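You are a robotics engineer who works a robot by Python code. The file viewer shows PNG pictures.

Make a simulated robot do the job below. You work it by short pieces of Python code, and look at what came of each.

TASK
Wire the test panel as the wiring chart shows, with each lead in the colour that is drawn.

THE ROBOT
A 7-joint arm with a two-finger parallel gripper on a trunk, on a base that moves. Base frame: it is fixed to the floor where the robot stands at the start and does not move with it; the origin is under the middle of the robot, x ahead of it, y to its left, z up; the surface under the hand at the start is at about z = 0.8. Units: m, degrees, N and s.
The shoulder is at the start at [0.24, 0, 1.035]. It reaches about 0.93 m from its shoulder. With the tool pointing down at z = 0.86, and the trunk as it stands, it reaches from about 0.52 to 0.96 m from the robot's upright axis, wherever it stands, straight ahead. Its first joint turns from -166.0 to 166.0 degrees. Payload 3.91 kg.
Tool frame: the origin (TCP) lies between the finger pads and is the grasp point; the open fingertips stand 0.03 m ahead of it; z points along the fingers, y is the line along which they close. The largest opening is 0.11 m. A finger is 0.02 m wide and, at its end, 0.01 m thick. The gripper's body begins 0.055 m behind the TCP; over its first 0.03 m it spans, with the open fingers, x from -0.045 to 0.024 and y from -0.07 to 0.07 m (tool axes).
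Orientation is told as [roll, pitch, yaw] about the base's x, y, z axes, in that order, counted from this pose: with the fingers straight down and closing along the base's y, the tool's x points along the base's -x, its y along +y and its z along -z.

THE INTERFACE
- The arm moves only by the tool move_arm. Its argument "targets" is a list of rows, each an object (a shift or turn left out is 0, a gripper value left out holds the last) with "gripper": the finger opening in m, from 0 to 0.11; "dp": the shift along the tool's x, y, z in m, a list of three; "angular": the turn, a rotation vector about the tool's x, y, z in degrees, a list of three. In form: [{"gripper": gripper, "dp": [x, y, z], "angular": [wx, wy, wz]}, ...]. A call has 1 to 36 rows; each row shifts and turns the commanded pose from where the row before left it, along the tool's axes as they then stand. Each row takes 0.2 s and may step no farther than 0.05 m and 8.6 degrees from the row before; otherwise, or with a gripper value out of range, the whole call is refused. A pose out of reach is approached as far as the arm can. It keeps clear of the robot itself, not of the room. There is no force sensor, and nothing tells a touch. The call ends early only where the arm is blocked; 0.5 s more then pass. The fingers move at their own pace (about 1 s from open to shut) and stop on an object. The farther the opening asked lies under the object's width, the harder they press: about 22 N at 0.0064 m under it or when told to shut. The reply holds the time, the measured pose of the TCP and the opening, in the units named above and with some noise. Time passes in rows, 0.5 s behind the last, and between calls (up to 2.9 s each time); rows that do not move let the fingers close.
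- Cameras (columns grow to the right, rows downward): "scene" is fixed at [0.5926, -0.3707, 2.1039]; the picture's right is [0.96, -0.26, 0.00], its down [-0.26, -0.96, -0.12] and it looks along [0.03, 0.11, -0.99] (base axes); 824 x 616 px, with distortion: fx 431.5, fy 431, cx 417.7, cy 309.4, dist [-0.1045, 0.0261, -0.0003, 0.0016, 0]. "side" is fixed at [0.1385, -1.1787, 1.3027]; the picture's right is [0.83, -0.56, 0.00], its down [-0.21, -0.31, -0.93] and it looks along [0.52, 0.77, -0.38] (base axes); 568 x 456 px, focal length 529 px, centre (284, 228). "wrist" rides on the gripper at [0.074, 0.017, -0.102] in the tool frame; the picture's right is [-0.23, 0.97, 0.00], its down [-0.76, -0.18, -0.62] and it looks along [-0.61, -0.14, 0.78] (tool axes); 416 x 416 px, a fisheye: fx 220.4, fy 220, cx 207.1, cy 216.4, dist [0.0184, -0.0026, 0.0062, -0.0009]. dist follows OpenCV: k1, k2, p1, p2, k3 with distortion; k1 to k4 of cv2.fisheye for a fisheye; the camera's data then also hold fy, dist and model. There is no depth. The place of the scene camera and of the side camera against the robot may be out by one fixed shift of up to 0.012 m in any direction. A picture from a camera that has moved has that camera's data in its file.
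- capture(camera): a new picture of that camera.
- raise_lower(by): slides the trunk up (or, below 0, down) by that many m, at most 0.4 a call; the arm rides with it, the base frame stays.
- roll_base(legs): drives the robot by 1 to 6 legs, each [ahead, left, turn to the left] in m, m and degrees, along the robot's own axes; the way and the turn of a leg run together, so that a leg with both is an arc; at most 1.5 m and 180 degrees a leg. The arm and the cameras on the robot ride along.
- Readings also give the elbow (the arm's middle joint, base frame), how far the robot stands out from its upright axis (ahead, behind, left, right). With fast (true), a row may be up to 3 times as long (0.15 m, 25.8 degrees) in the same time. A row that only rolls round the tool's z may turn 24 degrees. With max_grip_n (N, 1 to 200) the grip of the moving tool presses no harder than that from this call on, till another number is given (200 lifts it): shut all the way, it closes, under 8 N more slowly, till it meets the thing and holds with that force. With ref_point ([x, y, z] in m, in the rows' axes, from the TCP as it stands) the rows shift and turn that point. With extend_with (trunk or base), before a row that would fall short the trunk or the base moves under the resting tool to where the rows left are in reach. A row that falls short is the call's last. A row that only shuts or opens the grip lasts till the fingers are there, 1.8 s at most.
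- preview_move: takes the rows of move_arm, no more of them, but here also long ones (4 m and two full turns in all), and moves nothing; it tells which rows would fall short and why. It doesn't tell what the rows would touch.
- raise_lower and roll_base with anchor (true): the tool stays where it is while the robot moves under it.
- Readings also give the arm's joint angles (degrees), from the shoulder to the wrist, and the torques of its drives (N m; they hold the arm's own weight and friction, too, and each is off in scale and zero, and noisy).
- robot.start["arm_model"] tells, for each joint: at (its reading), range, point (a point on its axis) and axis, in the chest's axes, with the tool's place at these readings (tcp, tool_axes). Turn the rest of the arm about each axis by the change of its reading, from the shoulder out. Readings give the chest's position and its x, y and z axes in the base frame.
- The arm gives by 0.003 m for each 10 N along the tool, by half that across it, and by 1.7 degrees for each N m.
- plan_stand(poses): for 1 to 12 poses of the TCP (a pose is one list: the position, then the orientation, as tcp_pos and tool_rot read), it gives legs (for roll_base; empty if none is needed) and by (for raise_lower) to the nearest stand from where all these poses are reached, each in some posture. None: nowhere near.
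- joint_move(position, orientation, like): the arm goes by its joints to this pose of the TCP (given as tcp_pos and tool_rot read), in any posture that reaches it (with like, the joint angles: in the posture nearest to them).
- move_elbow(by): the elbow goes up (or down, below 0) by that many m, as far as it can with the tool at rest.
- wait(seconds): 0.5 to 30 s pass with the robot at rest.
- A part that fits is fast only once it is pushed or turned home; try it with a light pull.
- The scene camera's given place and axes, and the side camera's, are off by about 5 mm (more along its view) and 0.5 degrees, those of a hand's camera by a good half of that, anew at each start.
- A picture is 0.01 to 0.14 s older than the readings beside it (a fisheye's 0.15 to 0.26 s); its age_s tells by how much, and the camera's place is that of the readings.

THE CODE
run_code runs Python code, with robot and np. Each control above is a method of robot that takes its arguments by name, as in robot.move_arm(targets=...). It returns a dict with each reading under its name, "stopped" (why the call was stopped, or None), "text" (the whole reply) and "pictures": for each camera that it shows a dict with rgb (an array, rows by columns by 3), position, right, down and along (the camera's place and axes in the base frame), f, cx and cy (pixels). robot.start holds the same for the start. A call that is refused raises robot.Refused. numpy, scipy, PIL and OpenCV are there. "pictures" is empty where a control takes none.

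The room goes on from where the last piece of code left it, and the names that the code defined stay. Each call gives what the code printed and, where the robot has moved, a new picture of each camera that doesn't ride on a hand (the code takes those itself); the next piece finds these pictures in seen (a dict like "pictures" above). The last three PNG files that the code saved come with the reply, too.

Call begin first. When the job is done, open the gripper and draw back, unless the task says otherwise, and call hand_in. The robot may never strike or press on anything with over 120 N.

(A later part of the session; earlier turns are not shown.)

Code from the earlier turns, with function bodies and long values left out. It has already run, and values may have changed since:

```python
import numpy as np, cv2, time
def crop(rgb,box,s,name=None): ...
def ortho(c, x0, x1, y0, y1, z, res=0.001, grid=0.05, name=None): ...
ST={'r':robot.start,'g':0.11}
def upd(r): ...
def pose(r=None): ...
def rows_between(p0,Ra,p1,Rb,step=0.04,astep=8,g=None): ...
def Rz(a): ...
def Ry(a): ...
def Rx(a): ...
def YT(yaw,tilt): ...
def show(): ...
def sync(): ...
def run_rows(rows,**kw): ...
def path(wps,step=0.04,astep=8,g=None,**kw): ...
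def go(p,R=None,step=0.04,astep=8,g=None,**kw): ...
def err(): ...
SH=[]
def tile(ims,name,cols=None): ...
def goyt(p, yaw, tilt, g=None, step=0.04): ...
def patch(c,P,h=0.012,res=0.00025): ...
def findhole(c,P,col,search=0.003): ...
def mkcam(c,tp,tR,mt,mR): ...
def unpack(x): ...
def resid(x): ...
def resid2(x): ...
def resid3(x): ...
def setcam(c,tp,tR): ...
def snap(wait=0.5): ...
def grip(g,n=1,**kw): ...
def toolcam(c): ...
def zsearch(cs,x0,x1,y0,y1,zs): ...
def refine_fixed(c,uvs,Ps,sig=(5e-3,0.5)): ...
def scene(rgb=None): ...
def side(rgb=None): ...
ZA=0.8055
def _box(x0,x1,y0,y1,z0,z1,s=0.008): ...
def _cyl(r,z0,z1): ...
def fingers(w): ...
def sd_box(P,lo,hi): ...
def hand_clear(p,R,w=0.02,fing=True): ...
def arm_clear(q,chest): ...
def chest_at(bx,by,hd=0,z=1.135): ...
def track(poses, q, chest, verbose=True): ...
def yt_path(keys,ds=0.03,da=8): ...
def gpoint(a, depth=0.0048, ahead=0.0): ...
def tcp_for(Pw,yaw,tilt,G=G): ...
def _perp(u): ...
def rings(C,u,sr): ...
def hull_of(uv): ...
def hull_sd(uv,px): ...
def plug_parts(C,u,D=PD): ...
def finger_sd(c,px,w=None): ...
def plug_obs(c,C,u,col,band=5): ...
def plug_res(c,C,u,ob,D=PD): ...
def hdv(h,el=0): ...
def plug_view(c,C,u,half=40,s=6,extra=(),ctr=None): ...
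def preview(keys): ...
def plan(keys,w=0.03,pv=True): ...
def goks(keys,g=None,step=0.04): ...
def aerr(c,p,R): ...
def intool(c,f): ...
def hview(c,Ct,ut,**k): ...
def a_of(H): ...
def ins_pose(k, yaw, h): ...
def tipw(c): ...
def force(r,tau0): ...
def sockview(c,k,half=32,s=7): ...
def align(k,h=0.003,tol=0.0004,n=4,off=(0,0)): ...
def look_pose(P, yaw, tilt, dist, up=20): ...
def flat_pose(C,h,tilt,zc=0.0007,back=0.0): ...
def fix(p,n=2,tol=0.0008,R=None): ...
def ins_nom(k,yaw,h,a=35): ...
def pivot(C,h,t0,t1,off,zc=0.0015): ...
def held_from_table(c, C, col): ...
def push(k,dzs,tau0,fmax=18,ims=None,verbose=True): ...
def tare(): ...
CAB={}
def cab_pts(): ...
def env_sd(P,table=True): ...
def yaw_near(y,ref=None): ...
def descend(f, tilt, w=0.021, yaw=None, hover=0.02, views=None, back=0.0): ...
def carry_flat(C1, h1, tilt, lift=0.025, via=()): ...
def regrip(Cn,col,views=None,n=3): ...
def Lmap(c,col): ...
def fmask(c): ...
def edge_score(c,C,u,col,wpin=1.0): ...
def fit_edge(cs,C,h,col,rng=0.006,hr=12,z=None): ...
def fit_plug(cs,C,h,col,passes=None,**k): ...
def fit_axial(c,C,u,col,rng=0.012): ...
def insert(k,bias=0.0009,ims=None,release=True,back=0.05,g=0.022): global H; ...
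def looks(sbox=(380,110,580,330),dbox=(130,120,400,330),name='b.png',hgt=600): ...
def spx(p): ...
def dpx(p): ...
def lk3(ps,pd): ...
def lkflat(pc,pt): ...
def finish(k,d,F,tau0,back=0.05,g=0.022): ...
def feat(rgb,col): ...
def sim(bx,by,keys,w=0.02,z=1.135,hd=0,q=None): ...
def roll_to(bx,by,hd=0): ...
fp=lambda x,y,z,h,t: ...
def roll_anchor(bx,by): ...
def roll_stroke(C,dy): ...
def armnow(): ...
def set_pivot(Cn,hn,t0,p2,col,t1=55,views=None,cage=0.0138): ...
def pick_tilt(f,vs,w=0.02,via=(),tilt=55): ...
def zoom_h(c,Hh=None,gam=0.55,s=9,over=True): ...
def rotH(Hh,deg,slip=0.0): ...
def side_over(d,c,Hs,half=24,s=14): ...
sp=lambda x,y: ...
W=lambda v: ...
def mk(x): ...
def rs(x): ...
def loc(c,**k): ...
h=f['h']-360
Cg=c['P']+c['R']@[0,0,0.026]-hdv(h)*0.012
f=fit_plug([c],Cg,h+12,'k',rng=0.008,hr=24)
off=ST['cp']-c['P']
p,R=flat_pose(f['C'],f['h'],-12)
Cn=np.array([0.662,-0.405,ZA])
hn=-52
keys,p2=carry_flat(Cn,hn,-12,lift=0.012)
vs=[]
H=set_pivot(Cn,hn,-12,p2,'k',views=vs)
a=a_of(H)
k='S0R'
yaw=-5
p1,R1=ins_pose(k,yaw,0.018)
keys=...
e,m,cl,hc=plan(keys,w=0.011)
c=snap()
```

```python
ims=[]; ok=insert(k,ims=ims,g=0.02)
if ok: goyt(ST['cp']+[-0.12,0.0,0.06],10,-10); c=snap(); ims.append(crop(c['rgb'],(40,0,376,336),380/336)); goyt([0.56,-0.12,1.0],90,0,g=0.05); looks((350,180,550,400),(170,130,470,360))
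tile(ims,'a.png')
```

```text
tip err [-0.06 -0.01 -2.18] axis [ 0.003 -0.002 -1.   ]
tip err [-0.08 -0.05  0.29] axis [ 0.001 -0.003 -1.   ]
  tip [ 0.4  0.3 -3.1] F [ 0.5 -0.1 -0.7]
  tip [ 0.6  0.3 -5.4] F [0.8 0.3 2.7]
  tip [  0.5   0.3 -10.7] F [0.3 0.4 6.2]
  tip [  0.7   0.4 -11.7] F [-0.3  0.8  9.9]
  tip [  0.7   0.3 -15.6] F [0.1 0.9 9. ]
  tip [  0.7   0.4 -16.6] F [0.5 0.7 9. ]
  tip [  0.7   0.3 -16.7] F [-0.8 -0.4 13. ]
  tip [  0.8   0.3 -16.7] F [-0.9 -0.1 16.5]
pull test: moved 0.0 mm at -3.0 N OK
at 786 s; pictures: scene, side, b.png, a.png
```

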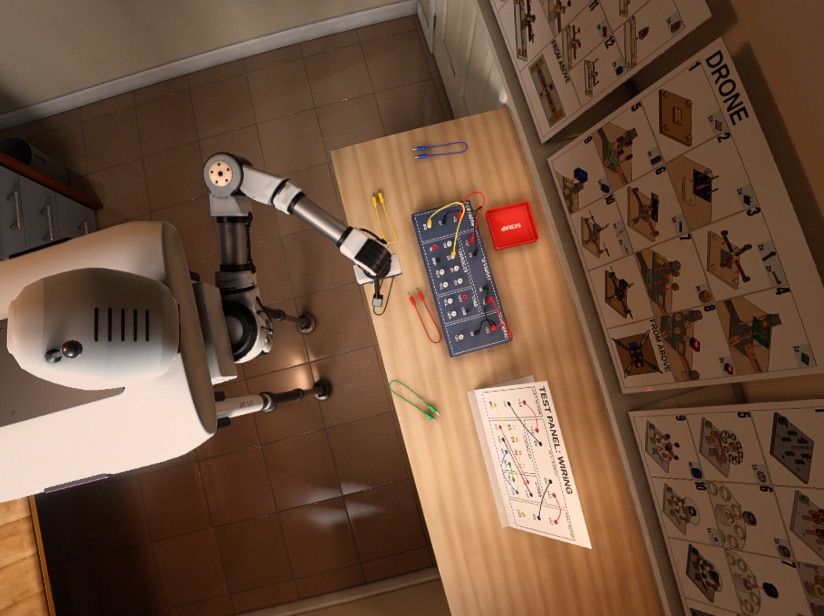

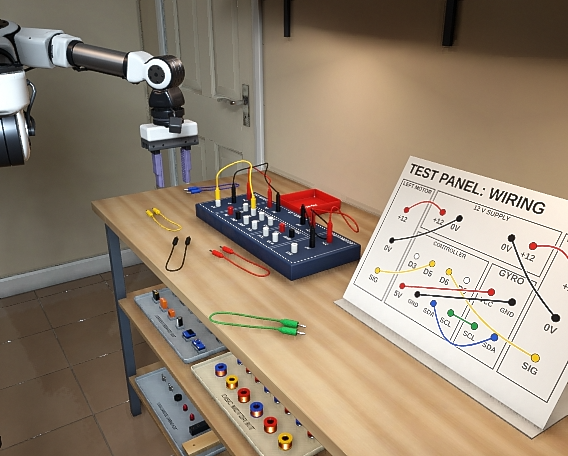

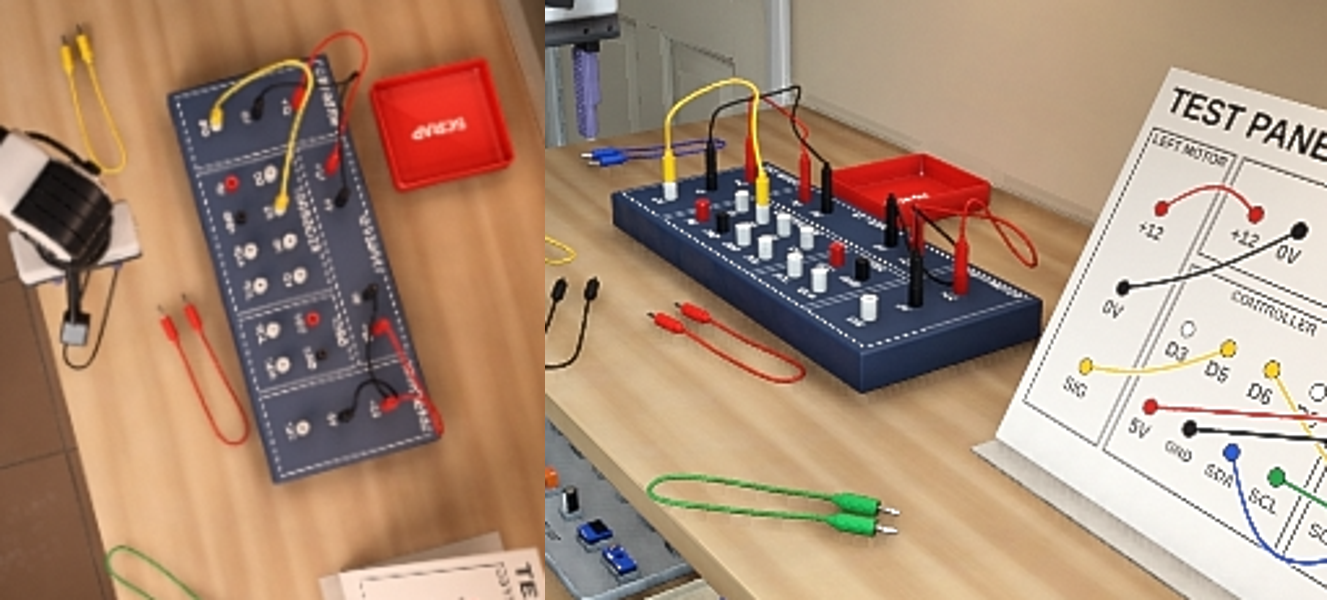

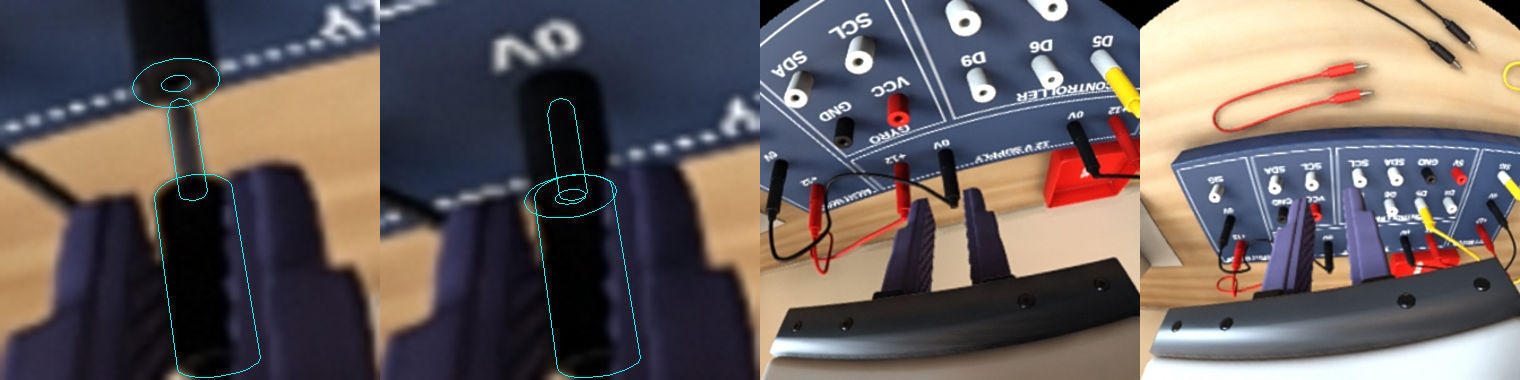

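```python
CAB['k2']=[[0.7835,-0.328,0.89],[0.80,-0.315,0.915],[0.82,-0.31,0.86],[0.83,-0.27,0.85],[0.847,-0.206,0.893]]
goyt([0.60,-0.20,1.0],180,0); roll_to(0.0,0.2); show()
keys=[([0.61,0.21,0.93],270,0),([0.61,0.185,0.875],270,0)]; e,m,cl,hc=plan(keys); assert e<0.002
goks(keys,g=0.06); c=snap(); show()
f=fit_plug([c],[0.616,0.174],90,'y'); f2=fit_plug([c],[0.593,0.166],90,'y'); print(f,f2)
tile([plug_view(c,f['C'],f['u'],extra=plug_parts(f2['C'],f2['u'])[:1]),crop(c['rgb'],(40,0,376,336),480/336)],'a1.png')
```

```text
[0.006, 0.1963, -0.2] [0.1428, 0.1951, 1.1338] [0.719, 0.34, 0.367, 0.34]
t 792.9 p [0.6213 0.1943 1.0006] rot [0.0, 0.0, 179.6] w 0.05 q [-65.2, 108.5, 86.9, 126.8, 73.2, 81.5, -60.5] elb [0.4165, 0.4919, 1.2517] chest [0.1428, 0.1951, 1.1338]
ik 0.0 (np.float64(15.0), 7) (0.195, 'cable') {'body': (0.109, 'panel'), 'neck': (0.17, 'panel'), 'cam': (0.162, 'table'), 'fing': (0.111, 'panel')}
every row is in reach
t 797.1 p [0.6096 0.187  0.876 ] rot [0.0, -0.1, -90.0] w 0.0599 q [-60.0, 104.5, 106.6, 129.7, 88.9, 68.1, -157.5] elb [0.4492, 0.4822, 1.2127] chest [0.1431, 0.1952, 1.1354]
{'C': array([0.617 , 0.1709, 0.8055]), 'h': 91.35121389076454, 'u': array([-0.0236,  0.9997,  0.    ]), 'rms': -0.8106219339370727, 'col': 'y'} {'C': array([0.594 , 0.1631, 0.8055]), 'h': 86.09658424345731, 'u': array([0.0681, 0.9977, 0.    ]), 'rms': -0.8173259980976582, 'col': 'y'}
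at 797 s; pictures: scene, side, a1.png
```

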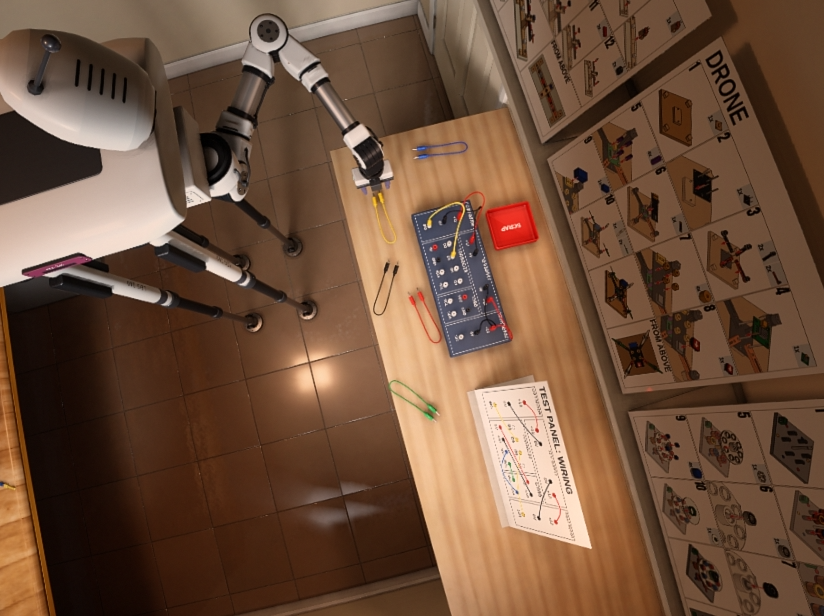

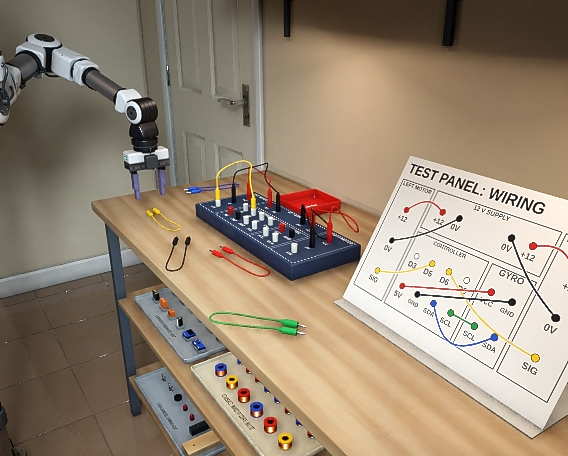

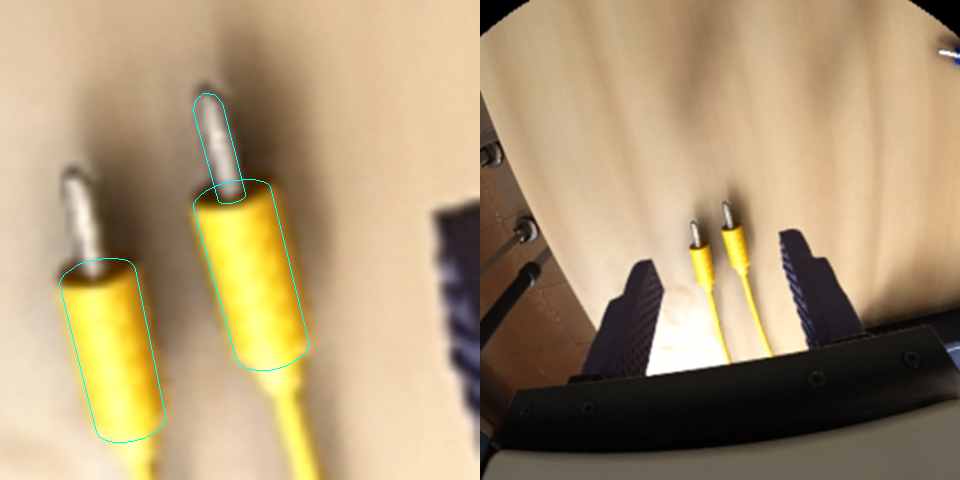

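```python
Cg=np.array([0.6187,0.1745,ZA]); h=90.0; p,R=flat_pose(Cg,h,0)
go(p+[0,0,0.015],R,step=0.015,g=0.016); c=snap(); f=fit_plug([c],f['C'],f['h'],'y'); print(f); Cg[0]=0.5*(Cg[0]+f['C'][0]+0.0017); p,R=flat_pose(Cg,h,0)
go(ST['cp']+p+[0,0,0.011]-c['P'],step=0.005); c=snap(); print(c['P']-p); tau0=tare(); go(ST['cp']+(p+[0,0,0.005]-c['P']),step=0.003); c=snap(); print(c['P']-p,force(ST['r'],tau0).round(1))
go(ST['cp']+[0,0,p[2]-c['P'][2]],step=0.003); c=snap(); print(c['P']-p,force(ST['r'],tau0).round(1)); vs=[plug_view(c,f['C'],f['u'])]
grip(0.0); print(ST['r']['width']); assert 0.009<ST['r']['width']<0.012; ST['yt']=(270,0)
Cn=np.array([0.80,0.185,ZA]); hn=-35
keys,p2=carry_flat(Cn,hn,0,lift=0.015,via=[([0.70,0.23,0.85],235,0)]); e,m,cl,hc=plan(keys+[(flat_pose(Cn,hn,55)[0],hn+180,55)],w=0.011); assert e<0.002 and min(v[0] for v in hc.values())>0.012
goks(keys,step=0.012); H=set_pivot(Cn-hdv(hn)*0.003,hn,0,p2,'y',views=vs); c=SH[-1]; show()
tile([v.resize((380,380)) for v in vs+[crop(c['rgb'],(40,0,376,336),480/336)]],'a.png'); looks((330,110,530,330),(90,120,390,350))
```

```text
{'C': array([0.6168, 0.1713, 0.8055]), 'h': 88.72526478016097, 'u': array([0.0222, 0.9998, 0.    ]), 'rms': -0.8049520862704245, 'col': 'y'}
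[ 0.0004 -0.0005  0.0107]
[ 0.0006 -0.0005  0.0053] [ 0.2 -0.  -0.3]
[-0.001  -0.0013 -0.0007] [ 0.2 -0.   0.5]
0.0107
ik 0.0 (np.float64(13.6), 7) (0.077, 'table') {'body': (0.021, 'table'), 'neck': (0.053, 'table'), 'cam': (0.039, 'cable'), 'fing': (0.083, 'panel')}
every row is in reach
arm (0.14, 'table') [0.4387, 0.4984, 1.1014]
arm (0.086, 'table')
axial 6.4 q 0.53 Ct [-0.002  -0.      0.0327] depth 5.0 ahead 6.8
w 0.011
axial 6.0 q 0.35 Ct [-0.0016  0.      0.0322] depth 5.6 ahead 6.7
w 0.011
axial 11.6 q 0.24 Ct [0.0004 0.     0.0369] depth 4.6 ahead 11.6
w 0.0106
t 825.6 p [0.7918 0.19   0.827 ] rot [0.0, 54.8, 145.3] w 0.0106 q [-72.0, 73.4, 108.4, 111.5, 130.3, 26.4, -21.5] elb [0.3819, 0.5123, 1.0209] chest [0.1431, 0.1952, 1.1354]
at 826 s; pictures: scene, side, a.png, b.png
```

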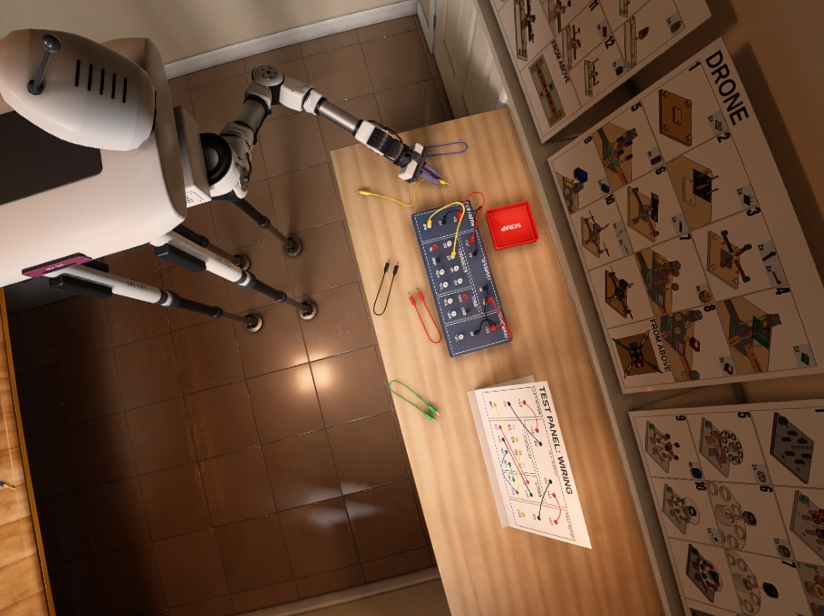

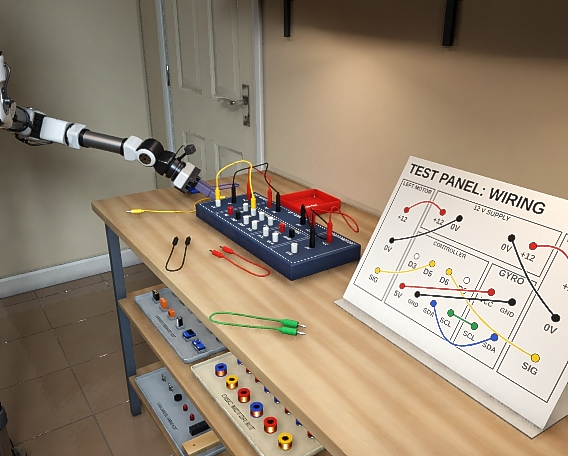

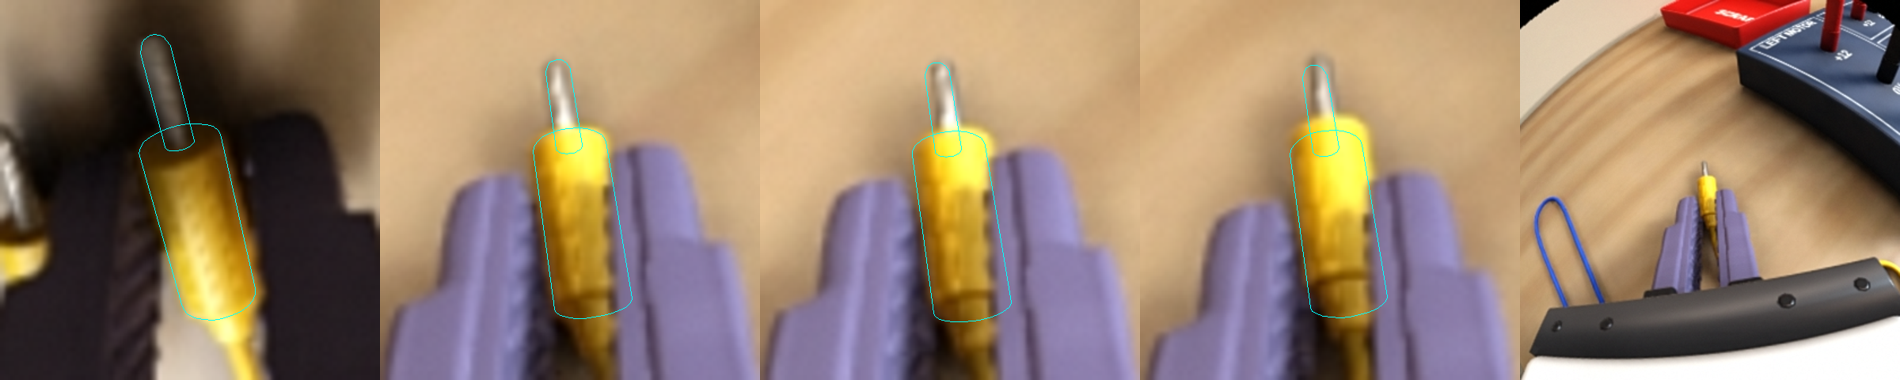

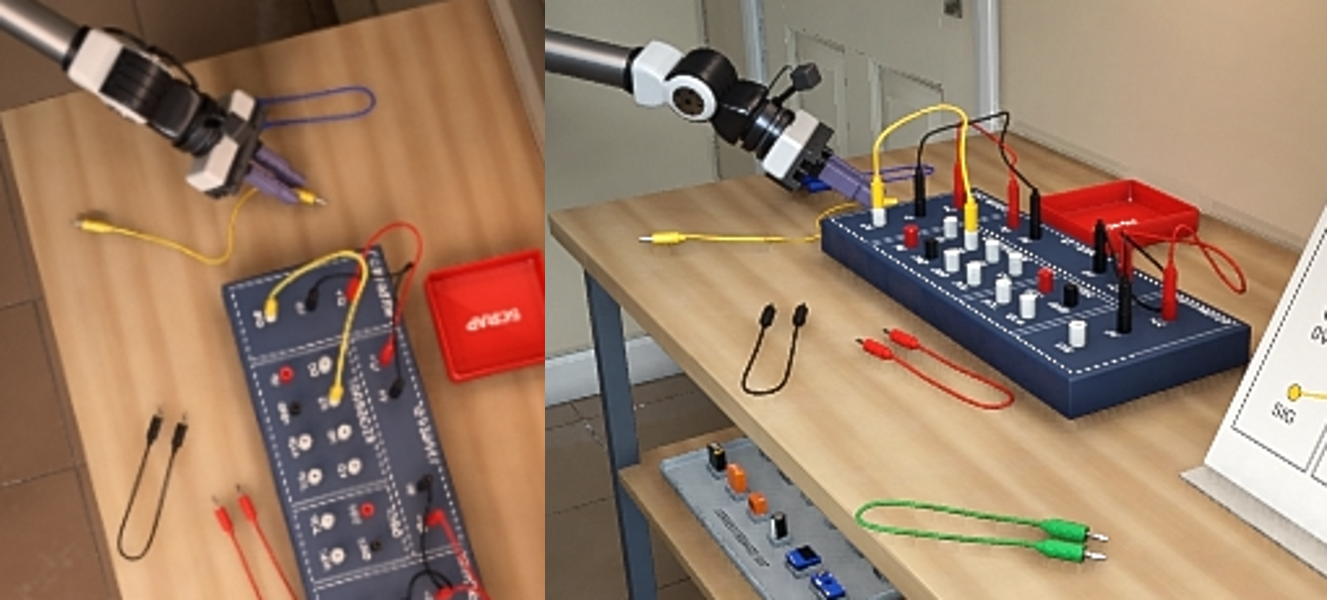

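```python
import inspect
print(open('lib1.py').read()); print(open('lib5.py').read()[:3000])
c=snap(); show()
crop(c['rgb'],(0,0,416,416),2).save('a.png')
looks()
```

```text
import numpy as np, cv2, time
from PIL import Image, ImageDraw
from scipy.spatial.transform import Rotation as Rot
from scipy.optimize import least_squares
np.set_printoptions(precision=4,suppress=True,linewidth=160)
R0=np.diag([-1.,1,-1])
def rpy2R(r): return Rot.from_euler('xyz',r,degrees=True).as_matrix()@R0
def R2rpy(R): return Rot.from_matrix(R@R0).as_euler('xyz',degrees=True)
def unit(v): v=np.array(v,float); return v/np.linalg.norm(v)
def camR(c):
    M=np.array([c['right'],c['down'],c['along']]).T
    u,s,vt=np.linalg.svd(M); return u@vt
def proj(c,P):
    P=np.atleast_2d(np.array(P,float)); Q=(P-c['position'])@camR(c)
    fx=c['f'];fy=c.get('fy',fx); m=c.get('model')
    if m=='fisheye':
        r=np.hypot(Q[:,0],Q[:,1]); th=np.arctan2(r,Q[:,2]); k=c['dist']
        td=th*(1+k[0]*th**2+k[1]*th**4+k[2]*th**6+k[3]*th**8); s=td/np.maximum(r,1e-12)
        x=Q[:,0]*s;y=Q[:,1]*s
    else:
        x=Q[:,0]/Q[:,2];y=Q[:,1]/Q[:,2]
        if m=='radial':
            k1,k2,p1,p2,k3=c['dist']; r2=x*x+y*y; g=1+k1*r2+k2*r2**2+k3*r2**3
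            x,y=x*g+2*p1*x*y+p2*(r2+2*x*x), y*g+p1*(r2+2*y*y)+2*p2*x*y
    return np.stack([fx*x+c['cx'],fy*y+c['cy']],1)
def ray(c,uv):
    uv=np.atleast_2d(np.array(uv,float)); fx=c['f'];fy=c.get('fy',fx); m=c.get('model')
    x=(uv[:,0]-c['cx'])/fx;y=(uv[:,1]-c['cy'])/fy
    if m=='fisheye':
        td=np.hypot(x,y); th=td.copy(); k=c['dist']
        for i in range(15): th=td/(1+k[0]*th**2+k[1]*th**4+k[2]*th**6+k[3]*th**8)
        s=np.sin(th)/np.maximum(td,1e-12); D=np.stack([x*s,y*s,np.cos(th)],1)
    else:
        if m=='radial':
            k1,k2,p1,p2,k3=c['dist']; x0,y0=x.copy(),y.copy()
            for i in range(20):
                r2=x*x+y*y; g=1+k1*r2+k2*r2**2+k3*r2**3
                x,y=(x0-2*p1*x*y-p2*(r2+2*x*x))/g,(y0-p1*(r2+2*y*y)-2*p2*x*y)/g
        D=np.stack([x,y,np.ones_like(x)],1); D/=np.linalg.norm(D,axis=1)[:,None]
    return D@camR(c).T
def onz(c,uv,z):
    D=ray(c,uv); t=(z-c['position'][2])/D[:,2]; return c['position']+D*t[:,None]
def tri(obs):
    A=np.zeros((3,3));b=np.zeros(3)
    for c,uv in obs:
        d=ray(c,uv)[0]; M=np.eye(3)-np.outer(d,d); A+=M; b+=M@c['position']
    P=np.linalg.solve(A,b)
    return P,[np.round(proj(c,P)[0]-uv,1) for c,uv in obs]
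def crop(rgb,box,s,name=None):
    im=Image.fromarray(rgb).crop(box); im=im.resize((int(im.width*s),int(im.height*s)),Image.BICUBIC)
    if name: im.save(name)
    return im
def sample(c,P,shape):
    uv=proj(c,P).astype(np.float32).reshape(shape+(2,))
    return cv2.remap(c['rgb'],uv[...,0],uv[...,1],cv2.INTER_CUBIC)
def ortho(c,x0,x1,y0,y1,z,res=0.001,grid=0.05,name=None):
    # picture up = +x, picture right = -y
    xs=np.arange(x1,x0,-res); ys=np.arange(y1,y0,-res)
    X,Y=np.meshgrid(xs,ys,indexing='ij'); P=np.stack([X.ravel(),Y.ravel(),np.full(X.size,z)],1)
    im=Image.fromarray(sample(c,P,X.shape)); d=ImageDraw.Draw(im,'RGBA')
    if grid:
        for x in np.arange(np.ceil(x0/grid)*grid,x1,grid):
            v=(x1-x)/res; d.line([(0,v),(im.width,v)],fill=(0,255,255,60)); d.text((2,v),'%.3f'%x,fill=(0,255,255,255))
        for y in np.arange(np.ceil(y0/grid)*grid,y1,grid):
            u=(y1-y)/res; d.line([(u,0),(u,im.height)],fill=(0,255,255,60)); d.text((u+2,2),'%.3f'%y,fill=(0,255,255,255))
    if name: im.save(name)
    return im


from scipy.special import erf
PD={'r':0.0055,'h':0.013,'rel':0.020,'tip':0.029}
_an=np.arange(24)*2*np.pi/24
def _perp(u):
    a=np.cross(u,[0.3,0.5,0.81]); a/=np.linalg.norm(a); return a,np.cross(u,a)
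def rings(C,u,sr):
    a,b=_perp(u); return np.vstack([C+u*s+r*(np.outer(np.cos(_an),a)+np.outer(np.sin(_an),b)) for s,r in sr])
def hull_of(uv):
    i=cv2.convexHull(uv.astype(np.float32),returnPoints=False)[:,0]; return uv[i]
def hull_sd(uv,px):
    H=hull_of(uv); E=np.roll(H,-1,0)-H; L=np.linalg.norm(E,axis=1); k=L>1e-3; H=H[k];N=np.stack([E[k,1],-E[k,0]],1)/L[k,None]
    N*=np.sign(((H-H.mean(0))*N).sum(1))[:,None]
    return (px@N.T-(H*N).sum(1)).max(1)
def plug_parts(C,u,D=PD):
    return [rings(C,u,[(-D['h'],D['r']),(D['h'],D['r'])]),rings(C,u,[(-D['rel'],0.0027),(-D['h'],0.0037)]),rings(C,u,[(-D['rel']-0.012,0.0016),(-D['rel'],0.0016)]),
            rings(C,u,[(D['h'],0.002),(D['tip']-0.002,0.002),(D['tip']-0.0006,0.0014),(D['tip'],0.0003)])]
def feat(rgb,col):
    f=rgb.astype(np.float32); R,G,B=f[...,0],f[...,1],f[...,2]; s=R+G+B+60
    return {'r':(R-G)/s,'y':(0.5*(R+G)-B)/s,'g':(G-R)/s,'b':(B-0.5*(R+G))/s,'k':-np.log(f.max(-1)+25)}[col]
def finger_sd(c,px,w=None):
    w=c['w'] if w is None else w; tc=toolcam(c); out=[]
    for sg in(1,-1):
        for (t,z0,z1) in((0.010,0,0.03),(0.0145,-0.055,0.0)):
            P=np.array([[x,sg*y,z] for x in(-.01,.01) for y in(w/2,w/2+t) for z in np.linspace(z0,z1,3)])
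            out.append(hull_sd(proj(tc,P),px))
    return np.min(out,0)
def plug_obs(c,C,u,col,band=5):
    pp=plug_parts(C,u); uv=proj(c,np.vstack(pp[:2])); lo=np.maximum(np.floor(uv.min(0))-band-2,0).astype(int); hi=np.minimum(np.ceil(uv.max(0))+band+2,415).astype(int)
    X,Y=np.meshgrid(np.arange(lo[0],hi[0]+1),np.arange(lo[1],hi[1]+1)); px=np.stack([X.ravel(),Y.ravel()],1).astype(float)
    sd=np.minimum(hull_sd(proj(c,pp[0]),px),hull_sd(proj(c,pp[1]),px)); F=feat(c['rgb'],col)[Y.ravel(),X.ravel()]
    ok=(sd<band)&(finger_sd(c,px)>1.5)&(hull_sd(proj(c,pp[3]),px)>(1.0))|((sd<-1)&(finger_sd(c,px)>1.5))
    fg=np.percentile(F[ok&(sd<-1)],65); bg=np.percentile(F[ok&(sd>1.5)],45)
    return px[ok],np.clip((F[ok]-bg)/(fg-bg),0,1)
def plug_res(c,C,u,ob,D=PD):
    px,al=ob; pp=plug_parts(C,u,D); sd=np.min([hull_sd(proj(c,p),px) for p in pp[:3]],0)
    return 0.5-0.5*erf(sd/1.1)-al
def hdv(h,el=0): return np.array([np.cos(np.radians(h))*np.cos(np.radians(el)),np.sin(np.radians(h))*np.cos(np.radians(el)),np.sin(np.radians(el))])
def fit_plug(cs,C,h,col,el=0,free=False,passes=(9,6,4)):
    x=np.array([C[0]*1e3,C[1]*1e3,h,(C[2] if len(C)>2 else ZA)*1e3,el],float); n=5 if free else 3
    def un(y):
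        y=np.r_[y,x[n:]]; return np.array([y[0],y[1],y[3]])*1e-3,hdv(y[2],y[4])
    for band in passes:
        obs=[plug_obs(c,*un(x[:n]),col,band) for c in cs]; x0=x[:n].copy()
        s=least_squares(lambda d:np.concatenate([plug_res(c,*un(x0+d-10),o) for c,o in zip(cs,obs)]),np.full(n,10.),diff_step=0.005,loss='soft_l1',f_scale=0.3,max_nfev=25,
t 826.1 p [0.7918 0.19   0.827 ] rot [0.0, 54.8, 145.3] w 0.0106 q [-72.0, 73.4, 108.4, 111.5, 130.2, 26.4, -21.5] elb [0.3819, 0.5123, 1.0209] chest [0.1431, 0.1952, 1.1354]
at 826 s; pictures: scene, side, a.png, b.png
```

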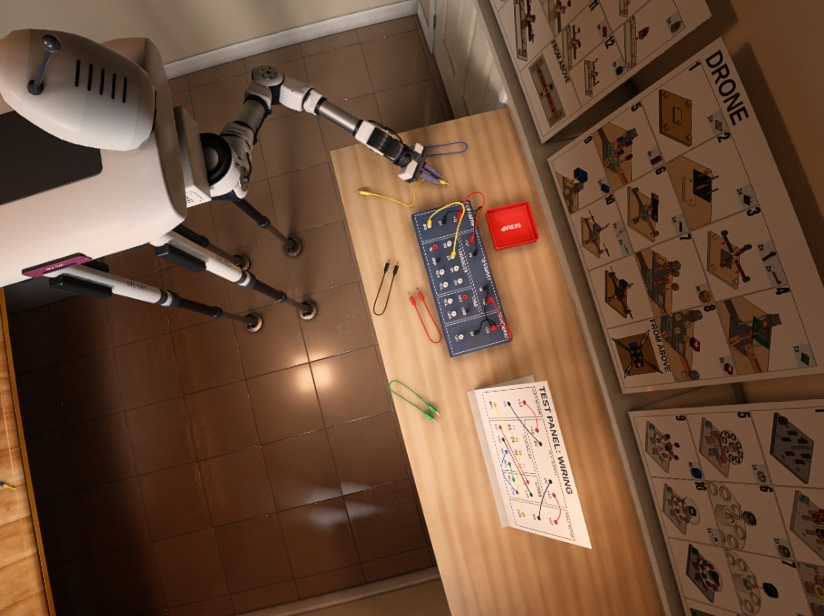

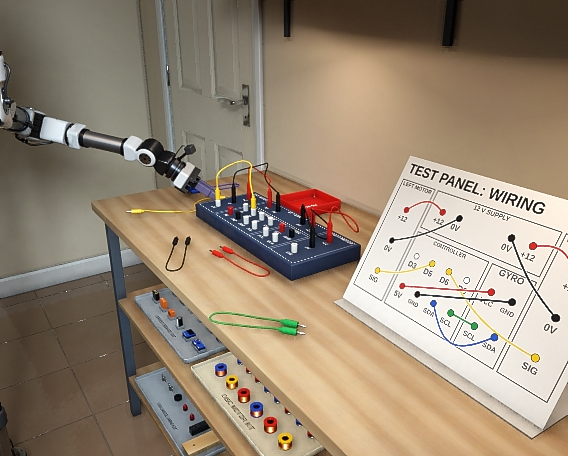

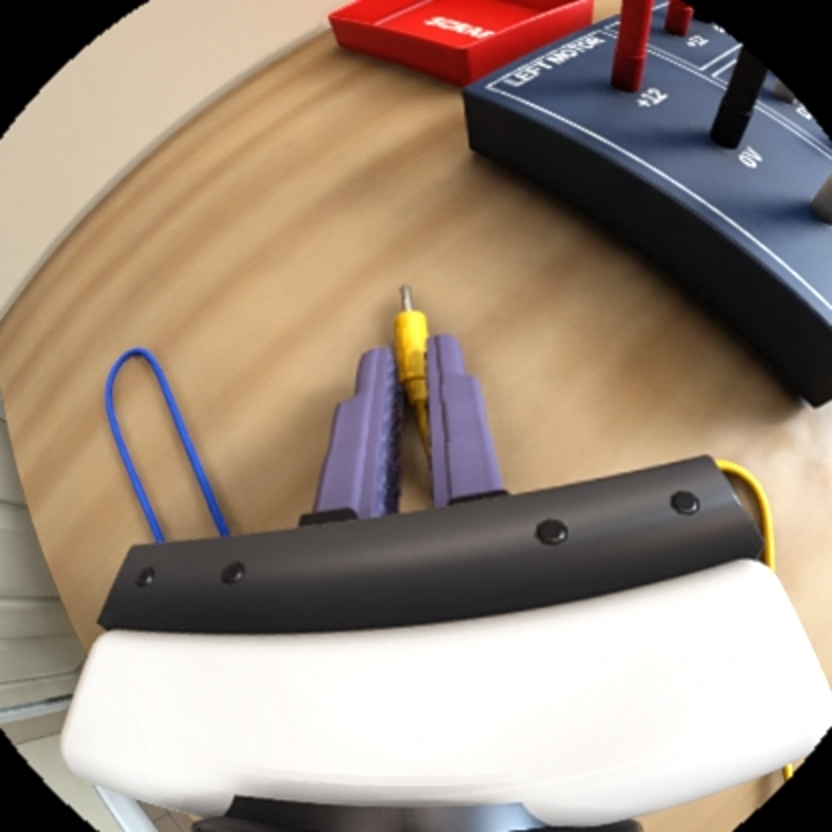

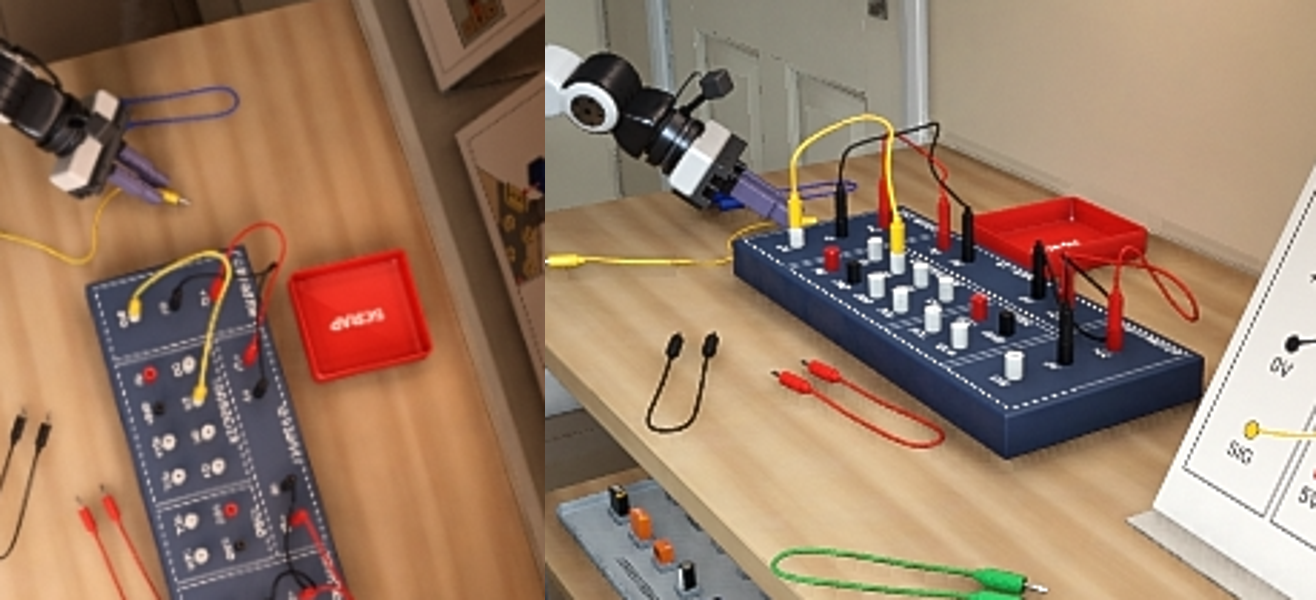

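```python
c=snap()
Cn=np.array([0.82,0.17,ZA]); Hh=held_from_table(c,Cn,'y'); print(Hh)
Cw=c['P']+c['R']@Hh['C']; print(Cw)
p0=ST['cp'].copy(); d=np.array([0.04,-0.005,0])
print(plan([(p0+[0,0,0.003],145,55),(p0+d+[0,0,0.003],145,55),(p0+d+hdv(-35)*0.015,145,55)],0.02))
go(p0+[0,0,0.003],step=0.004); go(p0+d+[0,0,0.003],step=0.01); go(p0+d,step=0.004)
vs=[]
c=snap(); Cn=Cw+d; Hh=held_from_table(c,Cn,'y'); vs.append(hview(c,Hh['C'],Hh['u']))
ah=(Hh['C']-[-0.01,0,0.03])@Hh['u']; print('ah',ah)
grip(0.0142); c=snap(); vs.append(crop(c['rgb'],(160,120,260,220),4.8))
go(ST['cp']+(c['R']@Hh['u'])*(ah-0.0005),step=0.004)
Cn=c['P']+c['R']@Hh['C']
H=regrip(Cn,'y',vs,n=2)
tile(vs,'a.png'); looks()
```

```text
axial -2.0 q 0.36 Ct [0.0016 0.     0.0385] depth 4.6 ahead 13.6
{'C': array([0.0016, 0.    , 0.0385]), 'u': array([ 0.5754, -0.    ,  0.8179]), 'ref': {'position': array([0.749 , 0.1991, 0.945 ]), 'right': array([-0.6657, -0.7225, -0.1867]), 'down': array([-0.6755,  0.6897, -0.2608]), 'along': array([ 0.3172, -0.0475, -0.9472]), 'f': 220.4, 'cx': 207.1, 'cy': 216.4, 'fy': 220.0, 'dist': array([ 0.0184, -0.0026,  0.0062, -0.0009]), 'model': 'fisheye', 'age_s': 0.184, 'rgb': array([[[1, 1, 0],
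        [0, 0, 0],
        [0, 0, 0],
        ...,
        [0, 0, 0],
        [0, 0, 0],
        [0, 0, 0]],

       [[0, 0, 0],
        [0, 0, 0],
        [0, 1, 1],
        ...,
        [0, 0, 0],
        [1, 1, 1],
        [0, 0, 0]],

       [[1, 2, 0],
        [2, 3, 2],
        [0, 0, 0],
        ...,
        [0, 0, 0],
        [0, 0, 0],
        [1, 0, 1]],

       ...,

       [[1, 1, 0],
        [0, 1, 0],
        [0, 1, 0],
        ...,
        [0, 0, 0],
        [1, 1, 0],
        [0, 0, 0]],

       [[0, 0, 0],
        [0, 0, 0],
        [0, 0, 0],
        ...,
        [1, 1, 0],
        [0, 1, 0],
        [0, 0, 0]],

       [[1, 0, 0],
        [0, 0, 0],
        [1, 0, 1],
        ...,
        [0, 1, 0],
        [0, 1, 0],
        [0, 0, 0]]], shape=(416, 416, 3), dtype=uint8), 'tp': array([0.7918, 0.19  , 0.827 ]), 'tR': array([[ 0.4739, -0.5693,  0.6718],
       [-0.3282, -0.8221, -0.4652],
       [ 0.8171,  0.    , -0.5764]]), 'cp': array([0.7936, 0.1905, 0.8253]), 'cR': array([[ 0.4698, -0.5736,  0.671 ],
       [-0.329 , -0.8192, -0.4698],
       [ 0.8192,  0.    , -0.5736]]), 'q': array([-72. ,  73.4, 108.4, 111.5, 130.2,  26.4, -21.5]), 'w': 0.0106, 'chest': (array([0.1431, 0.1952, 1.1354]), array([[ 1.   ,  0.001,  0.   ],
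       [-0.001,  1.   ,  0.   ],
       [ 0.   ,  0.   ,  1.   ]])), 'pos0': array([0.7496, 0.2006, 0.9443]), 'R0': array([[-0.664 , -0.6754,  0.3209],
       [-0.7241,  0.6879, -0.0504],
       [-0.1867, -0.2658, -0.9458]]), 'id': 313, 'tR2': array([[ 0.4706, -0.5717,  0.6721],
       [-0.3293, -0.8205, -0.4673],
       [ 0.8186, -0.0015, -0.5744]]), 'tp2': array([0.7931, 0.1912, 0.8257]), 'tpa': array([0.7924, 0.1906, 0.8264]), 'tRa': array([[ 0.4722, -0.5705,  0.672 ],
       [-0.3288, -0.8213, -0.4662],
       [ 0.8179, -0.0007, -0.5754]]), 'P': array([0.7924, 0.1906, 0.8264]), 'R': array([[ 0.4722, -0.5705,  0.672 ],
       [-0.3288, -0.8213, -0.4662],
       [ 0.8179, -0.0007, -0.5754]]), 'Ly': (array([[2.539 , 2.4849, 2.4849, ..., 2.4849, 2.4849, 2.4849],
       [2.4849, 2.4849, 2.539 , ..., 2.4849, 2.5649, 2.4849],
       [2.5649, 2.6626, 2.4849, ..., 2.4849, 2.4849, 2.539 ],
       ...,
       [2.539 , 2.5123, 2.5123, ..., 2.4849, 2.539 , 2.4849],
       [2.4849, 2.4849, 2.4849, ..., 2.539 , 2.5123, 2.4849],
       [2.5123, 2.4849, 2.539 , ..., 2.5123, 2.5123, 2.4849]], shape=(416, 416), dtype=float32), array([[ 0.1875,  0.    ,  0.    , ...,  0.    ,  0.    ,  0.    ],
       [ 0.    ,  0.    ,  0.    , ...,  0.    ,  0.    ,  0.    ],
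       [ 0.3529,  0.15  ,  0.    , ...,  0.    ,  0.    , -0.1875],
       ...,
       [ 0.1875,  0.1875,  0.1875, ...,  0.    ,  0.1875,  0.    ],
       [ 0.    ,  0.    ,  0.    , ...,  0.1875,  0.1875,  0.    ],
       [ 0.    ,  0.    , -0.1875, ...,  0.1875,  0.1875,  0.    ]], shape=(416, 416), dtype=float32)), 'fm': array([[1., 1., 1., ..., 1., 1., 1.],
       [1., 1., 1., ..., 1., 1., 1.],
       [1., 1., 1., ..., 1., 1., 1.],
       ...,
       [1., 1., 1., ..., 1., 1., 1.],
       [1., 1., 1., ..., 1., 1., 1.],
       [1., 1., 1., ..., 1., 1., 1.]], shape=(416, 416), dtype=float32)}, 'col': 'y'}
[0.819  0.1721 0.8055]
ik 0.0 (np.float64(35.5), 4) (0.069, 'table') {'body': (0.02, 'table'), 'neck': (0.052, 'table'), 'cam': (0.115, 'cable'), 'fing': (0.063, 'panel')}
every row is in reach
(np.float64(0.0), (np.float64(35.5), 4), (0.069, 'table'), {'body': (0.02, 'table'), 'neck': (0.052, 'table'), 'cam': (0.115, 'cable'), 'fing': (0.063, 'panel')})
axial -0.4 q 0.42 Ct [0.0014 0.     0.039 ] depth 4.2 ahead 13.9
ah 0.013925639327455287
axial 10.6 q 0.53 Ct [ 0.0011 -0.      0.0354] depth 5.9 ahead 10.8
w 0.0108
axial 4.0 q 0.32 Ct [-0.0031 -0.      0.0315] depth 4.8 ahead 5.2
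w 0.0105
at 843 s; pictures: scene, side, a.png, b.png
```

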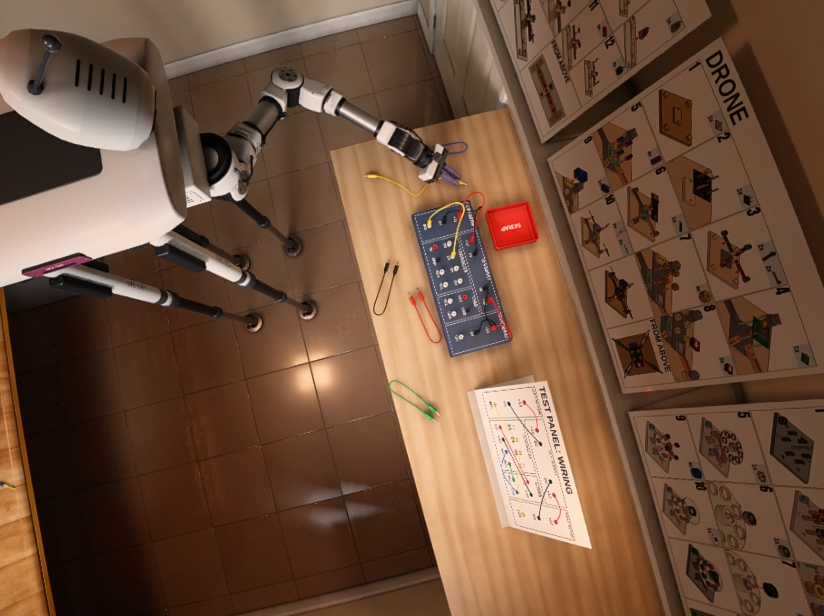

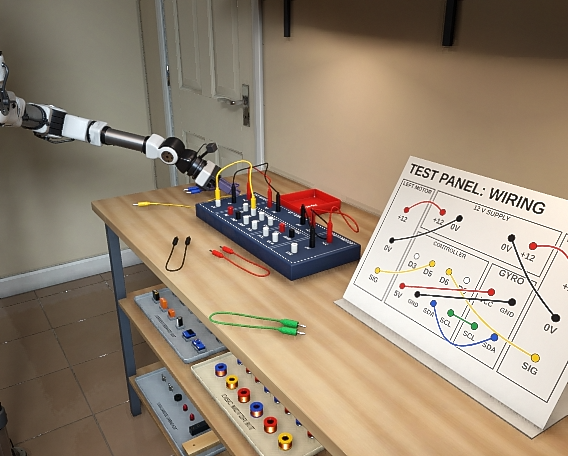

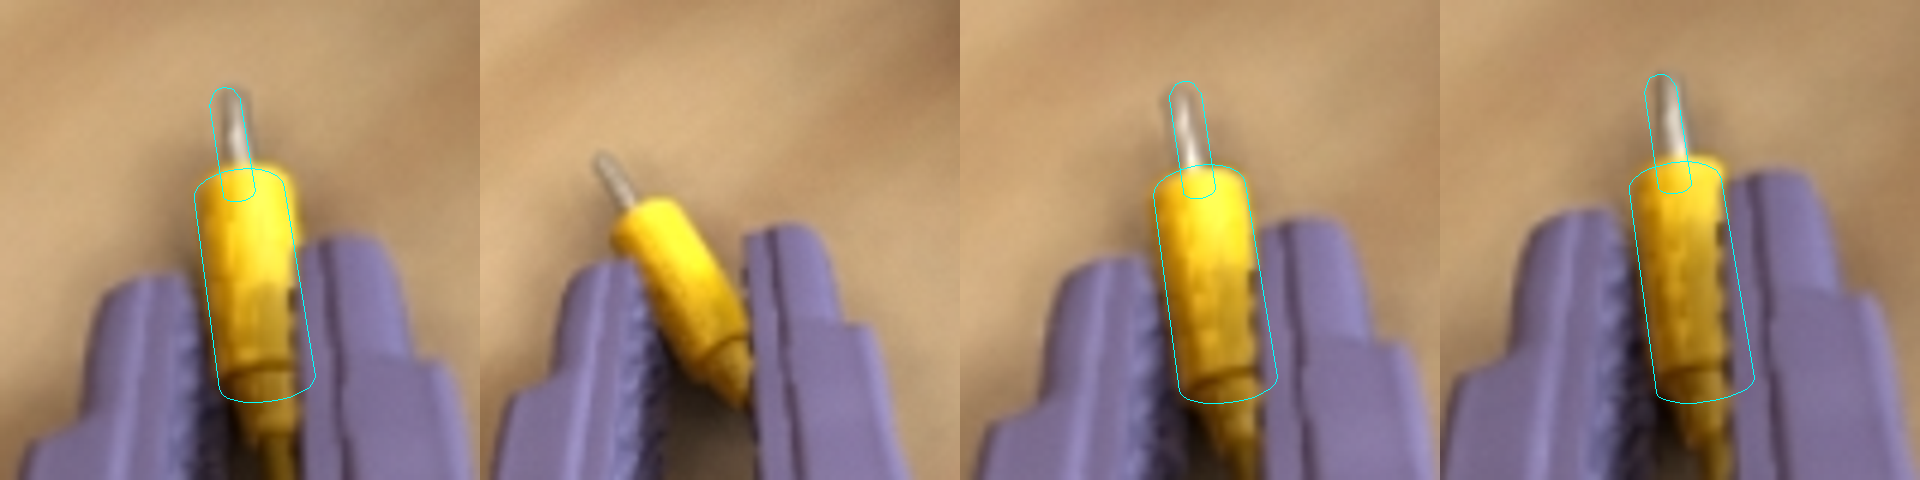

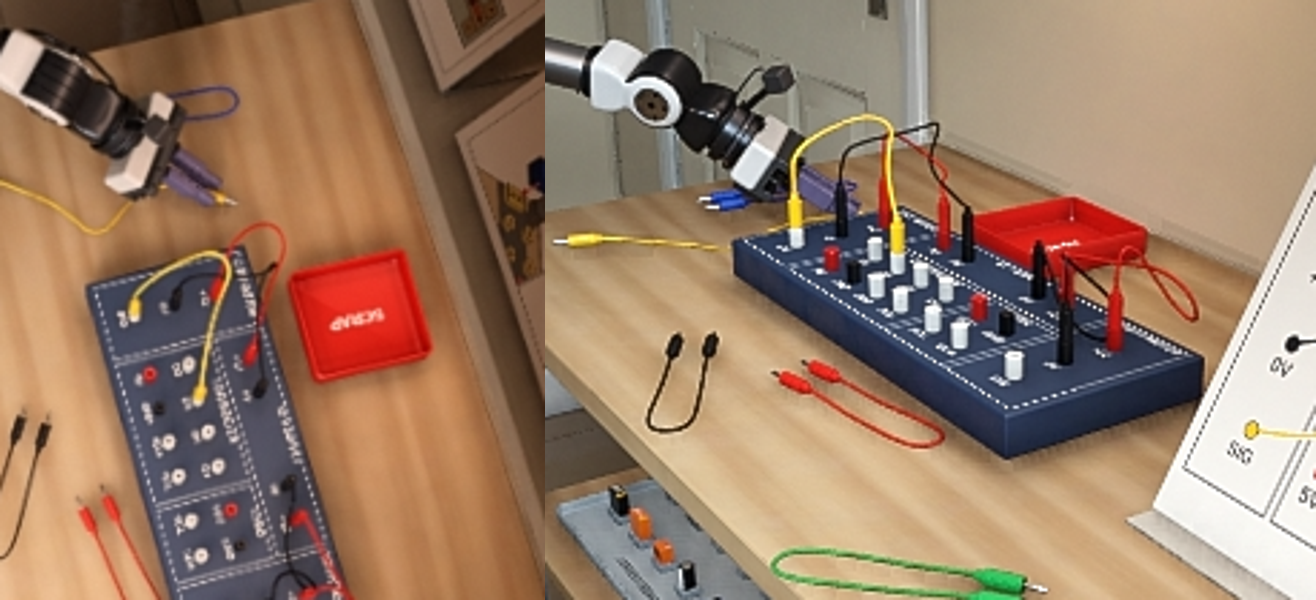

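```python
vs=[]
c=snap(); Cn=c['P']+c['R']@H['C']
grip(0.0138); go(ST['cp']+(c['R']@H['u'])*0.006,step=0.004)
H=regrip(Cn+(c['R']@H['u'])*0.001,'y',vs,n=1)
tile(vs,'a.png'); show()
sc=robot.capture(camera='scene')['pictures']['scene']
ortho(sc,0.45,1.0,-0.42,0.40,0.80,res=0.0008,name='b.png')
```

```text
axial 1.2 q 0.52 Ct [-0.0056 -0.      0.0263] depth 5.7 ahead -0.5
w 0.0108
t 847.8 p [0.858  0.1684 0.8258] rot [0.2, 54.9, 145.2] w 0.0108 q [-60.9, 74.3, 105.2, 99.6, 123.8, 24.4, -18.7] elb [0.4402, 0.4784, 1.0276] chest [0.1431, 0.1952, 1.1354]
at 848 s; pictures: scene, side, a.png, b.png
```

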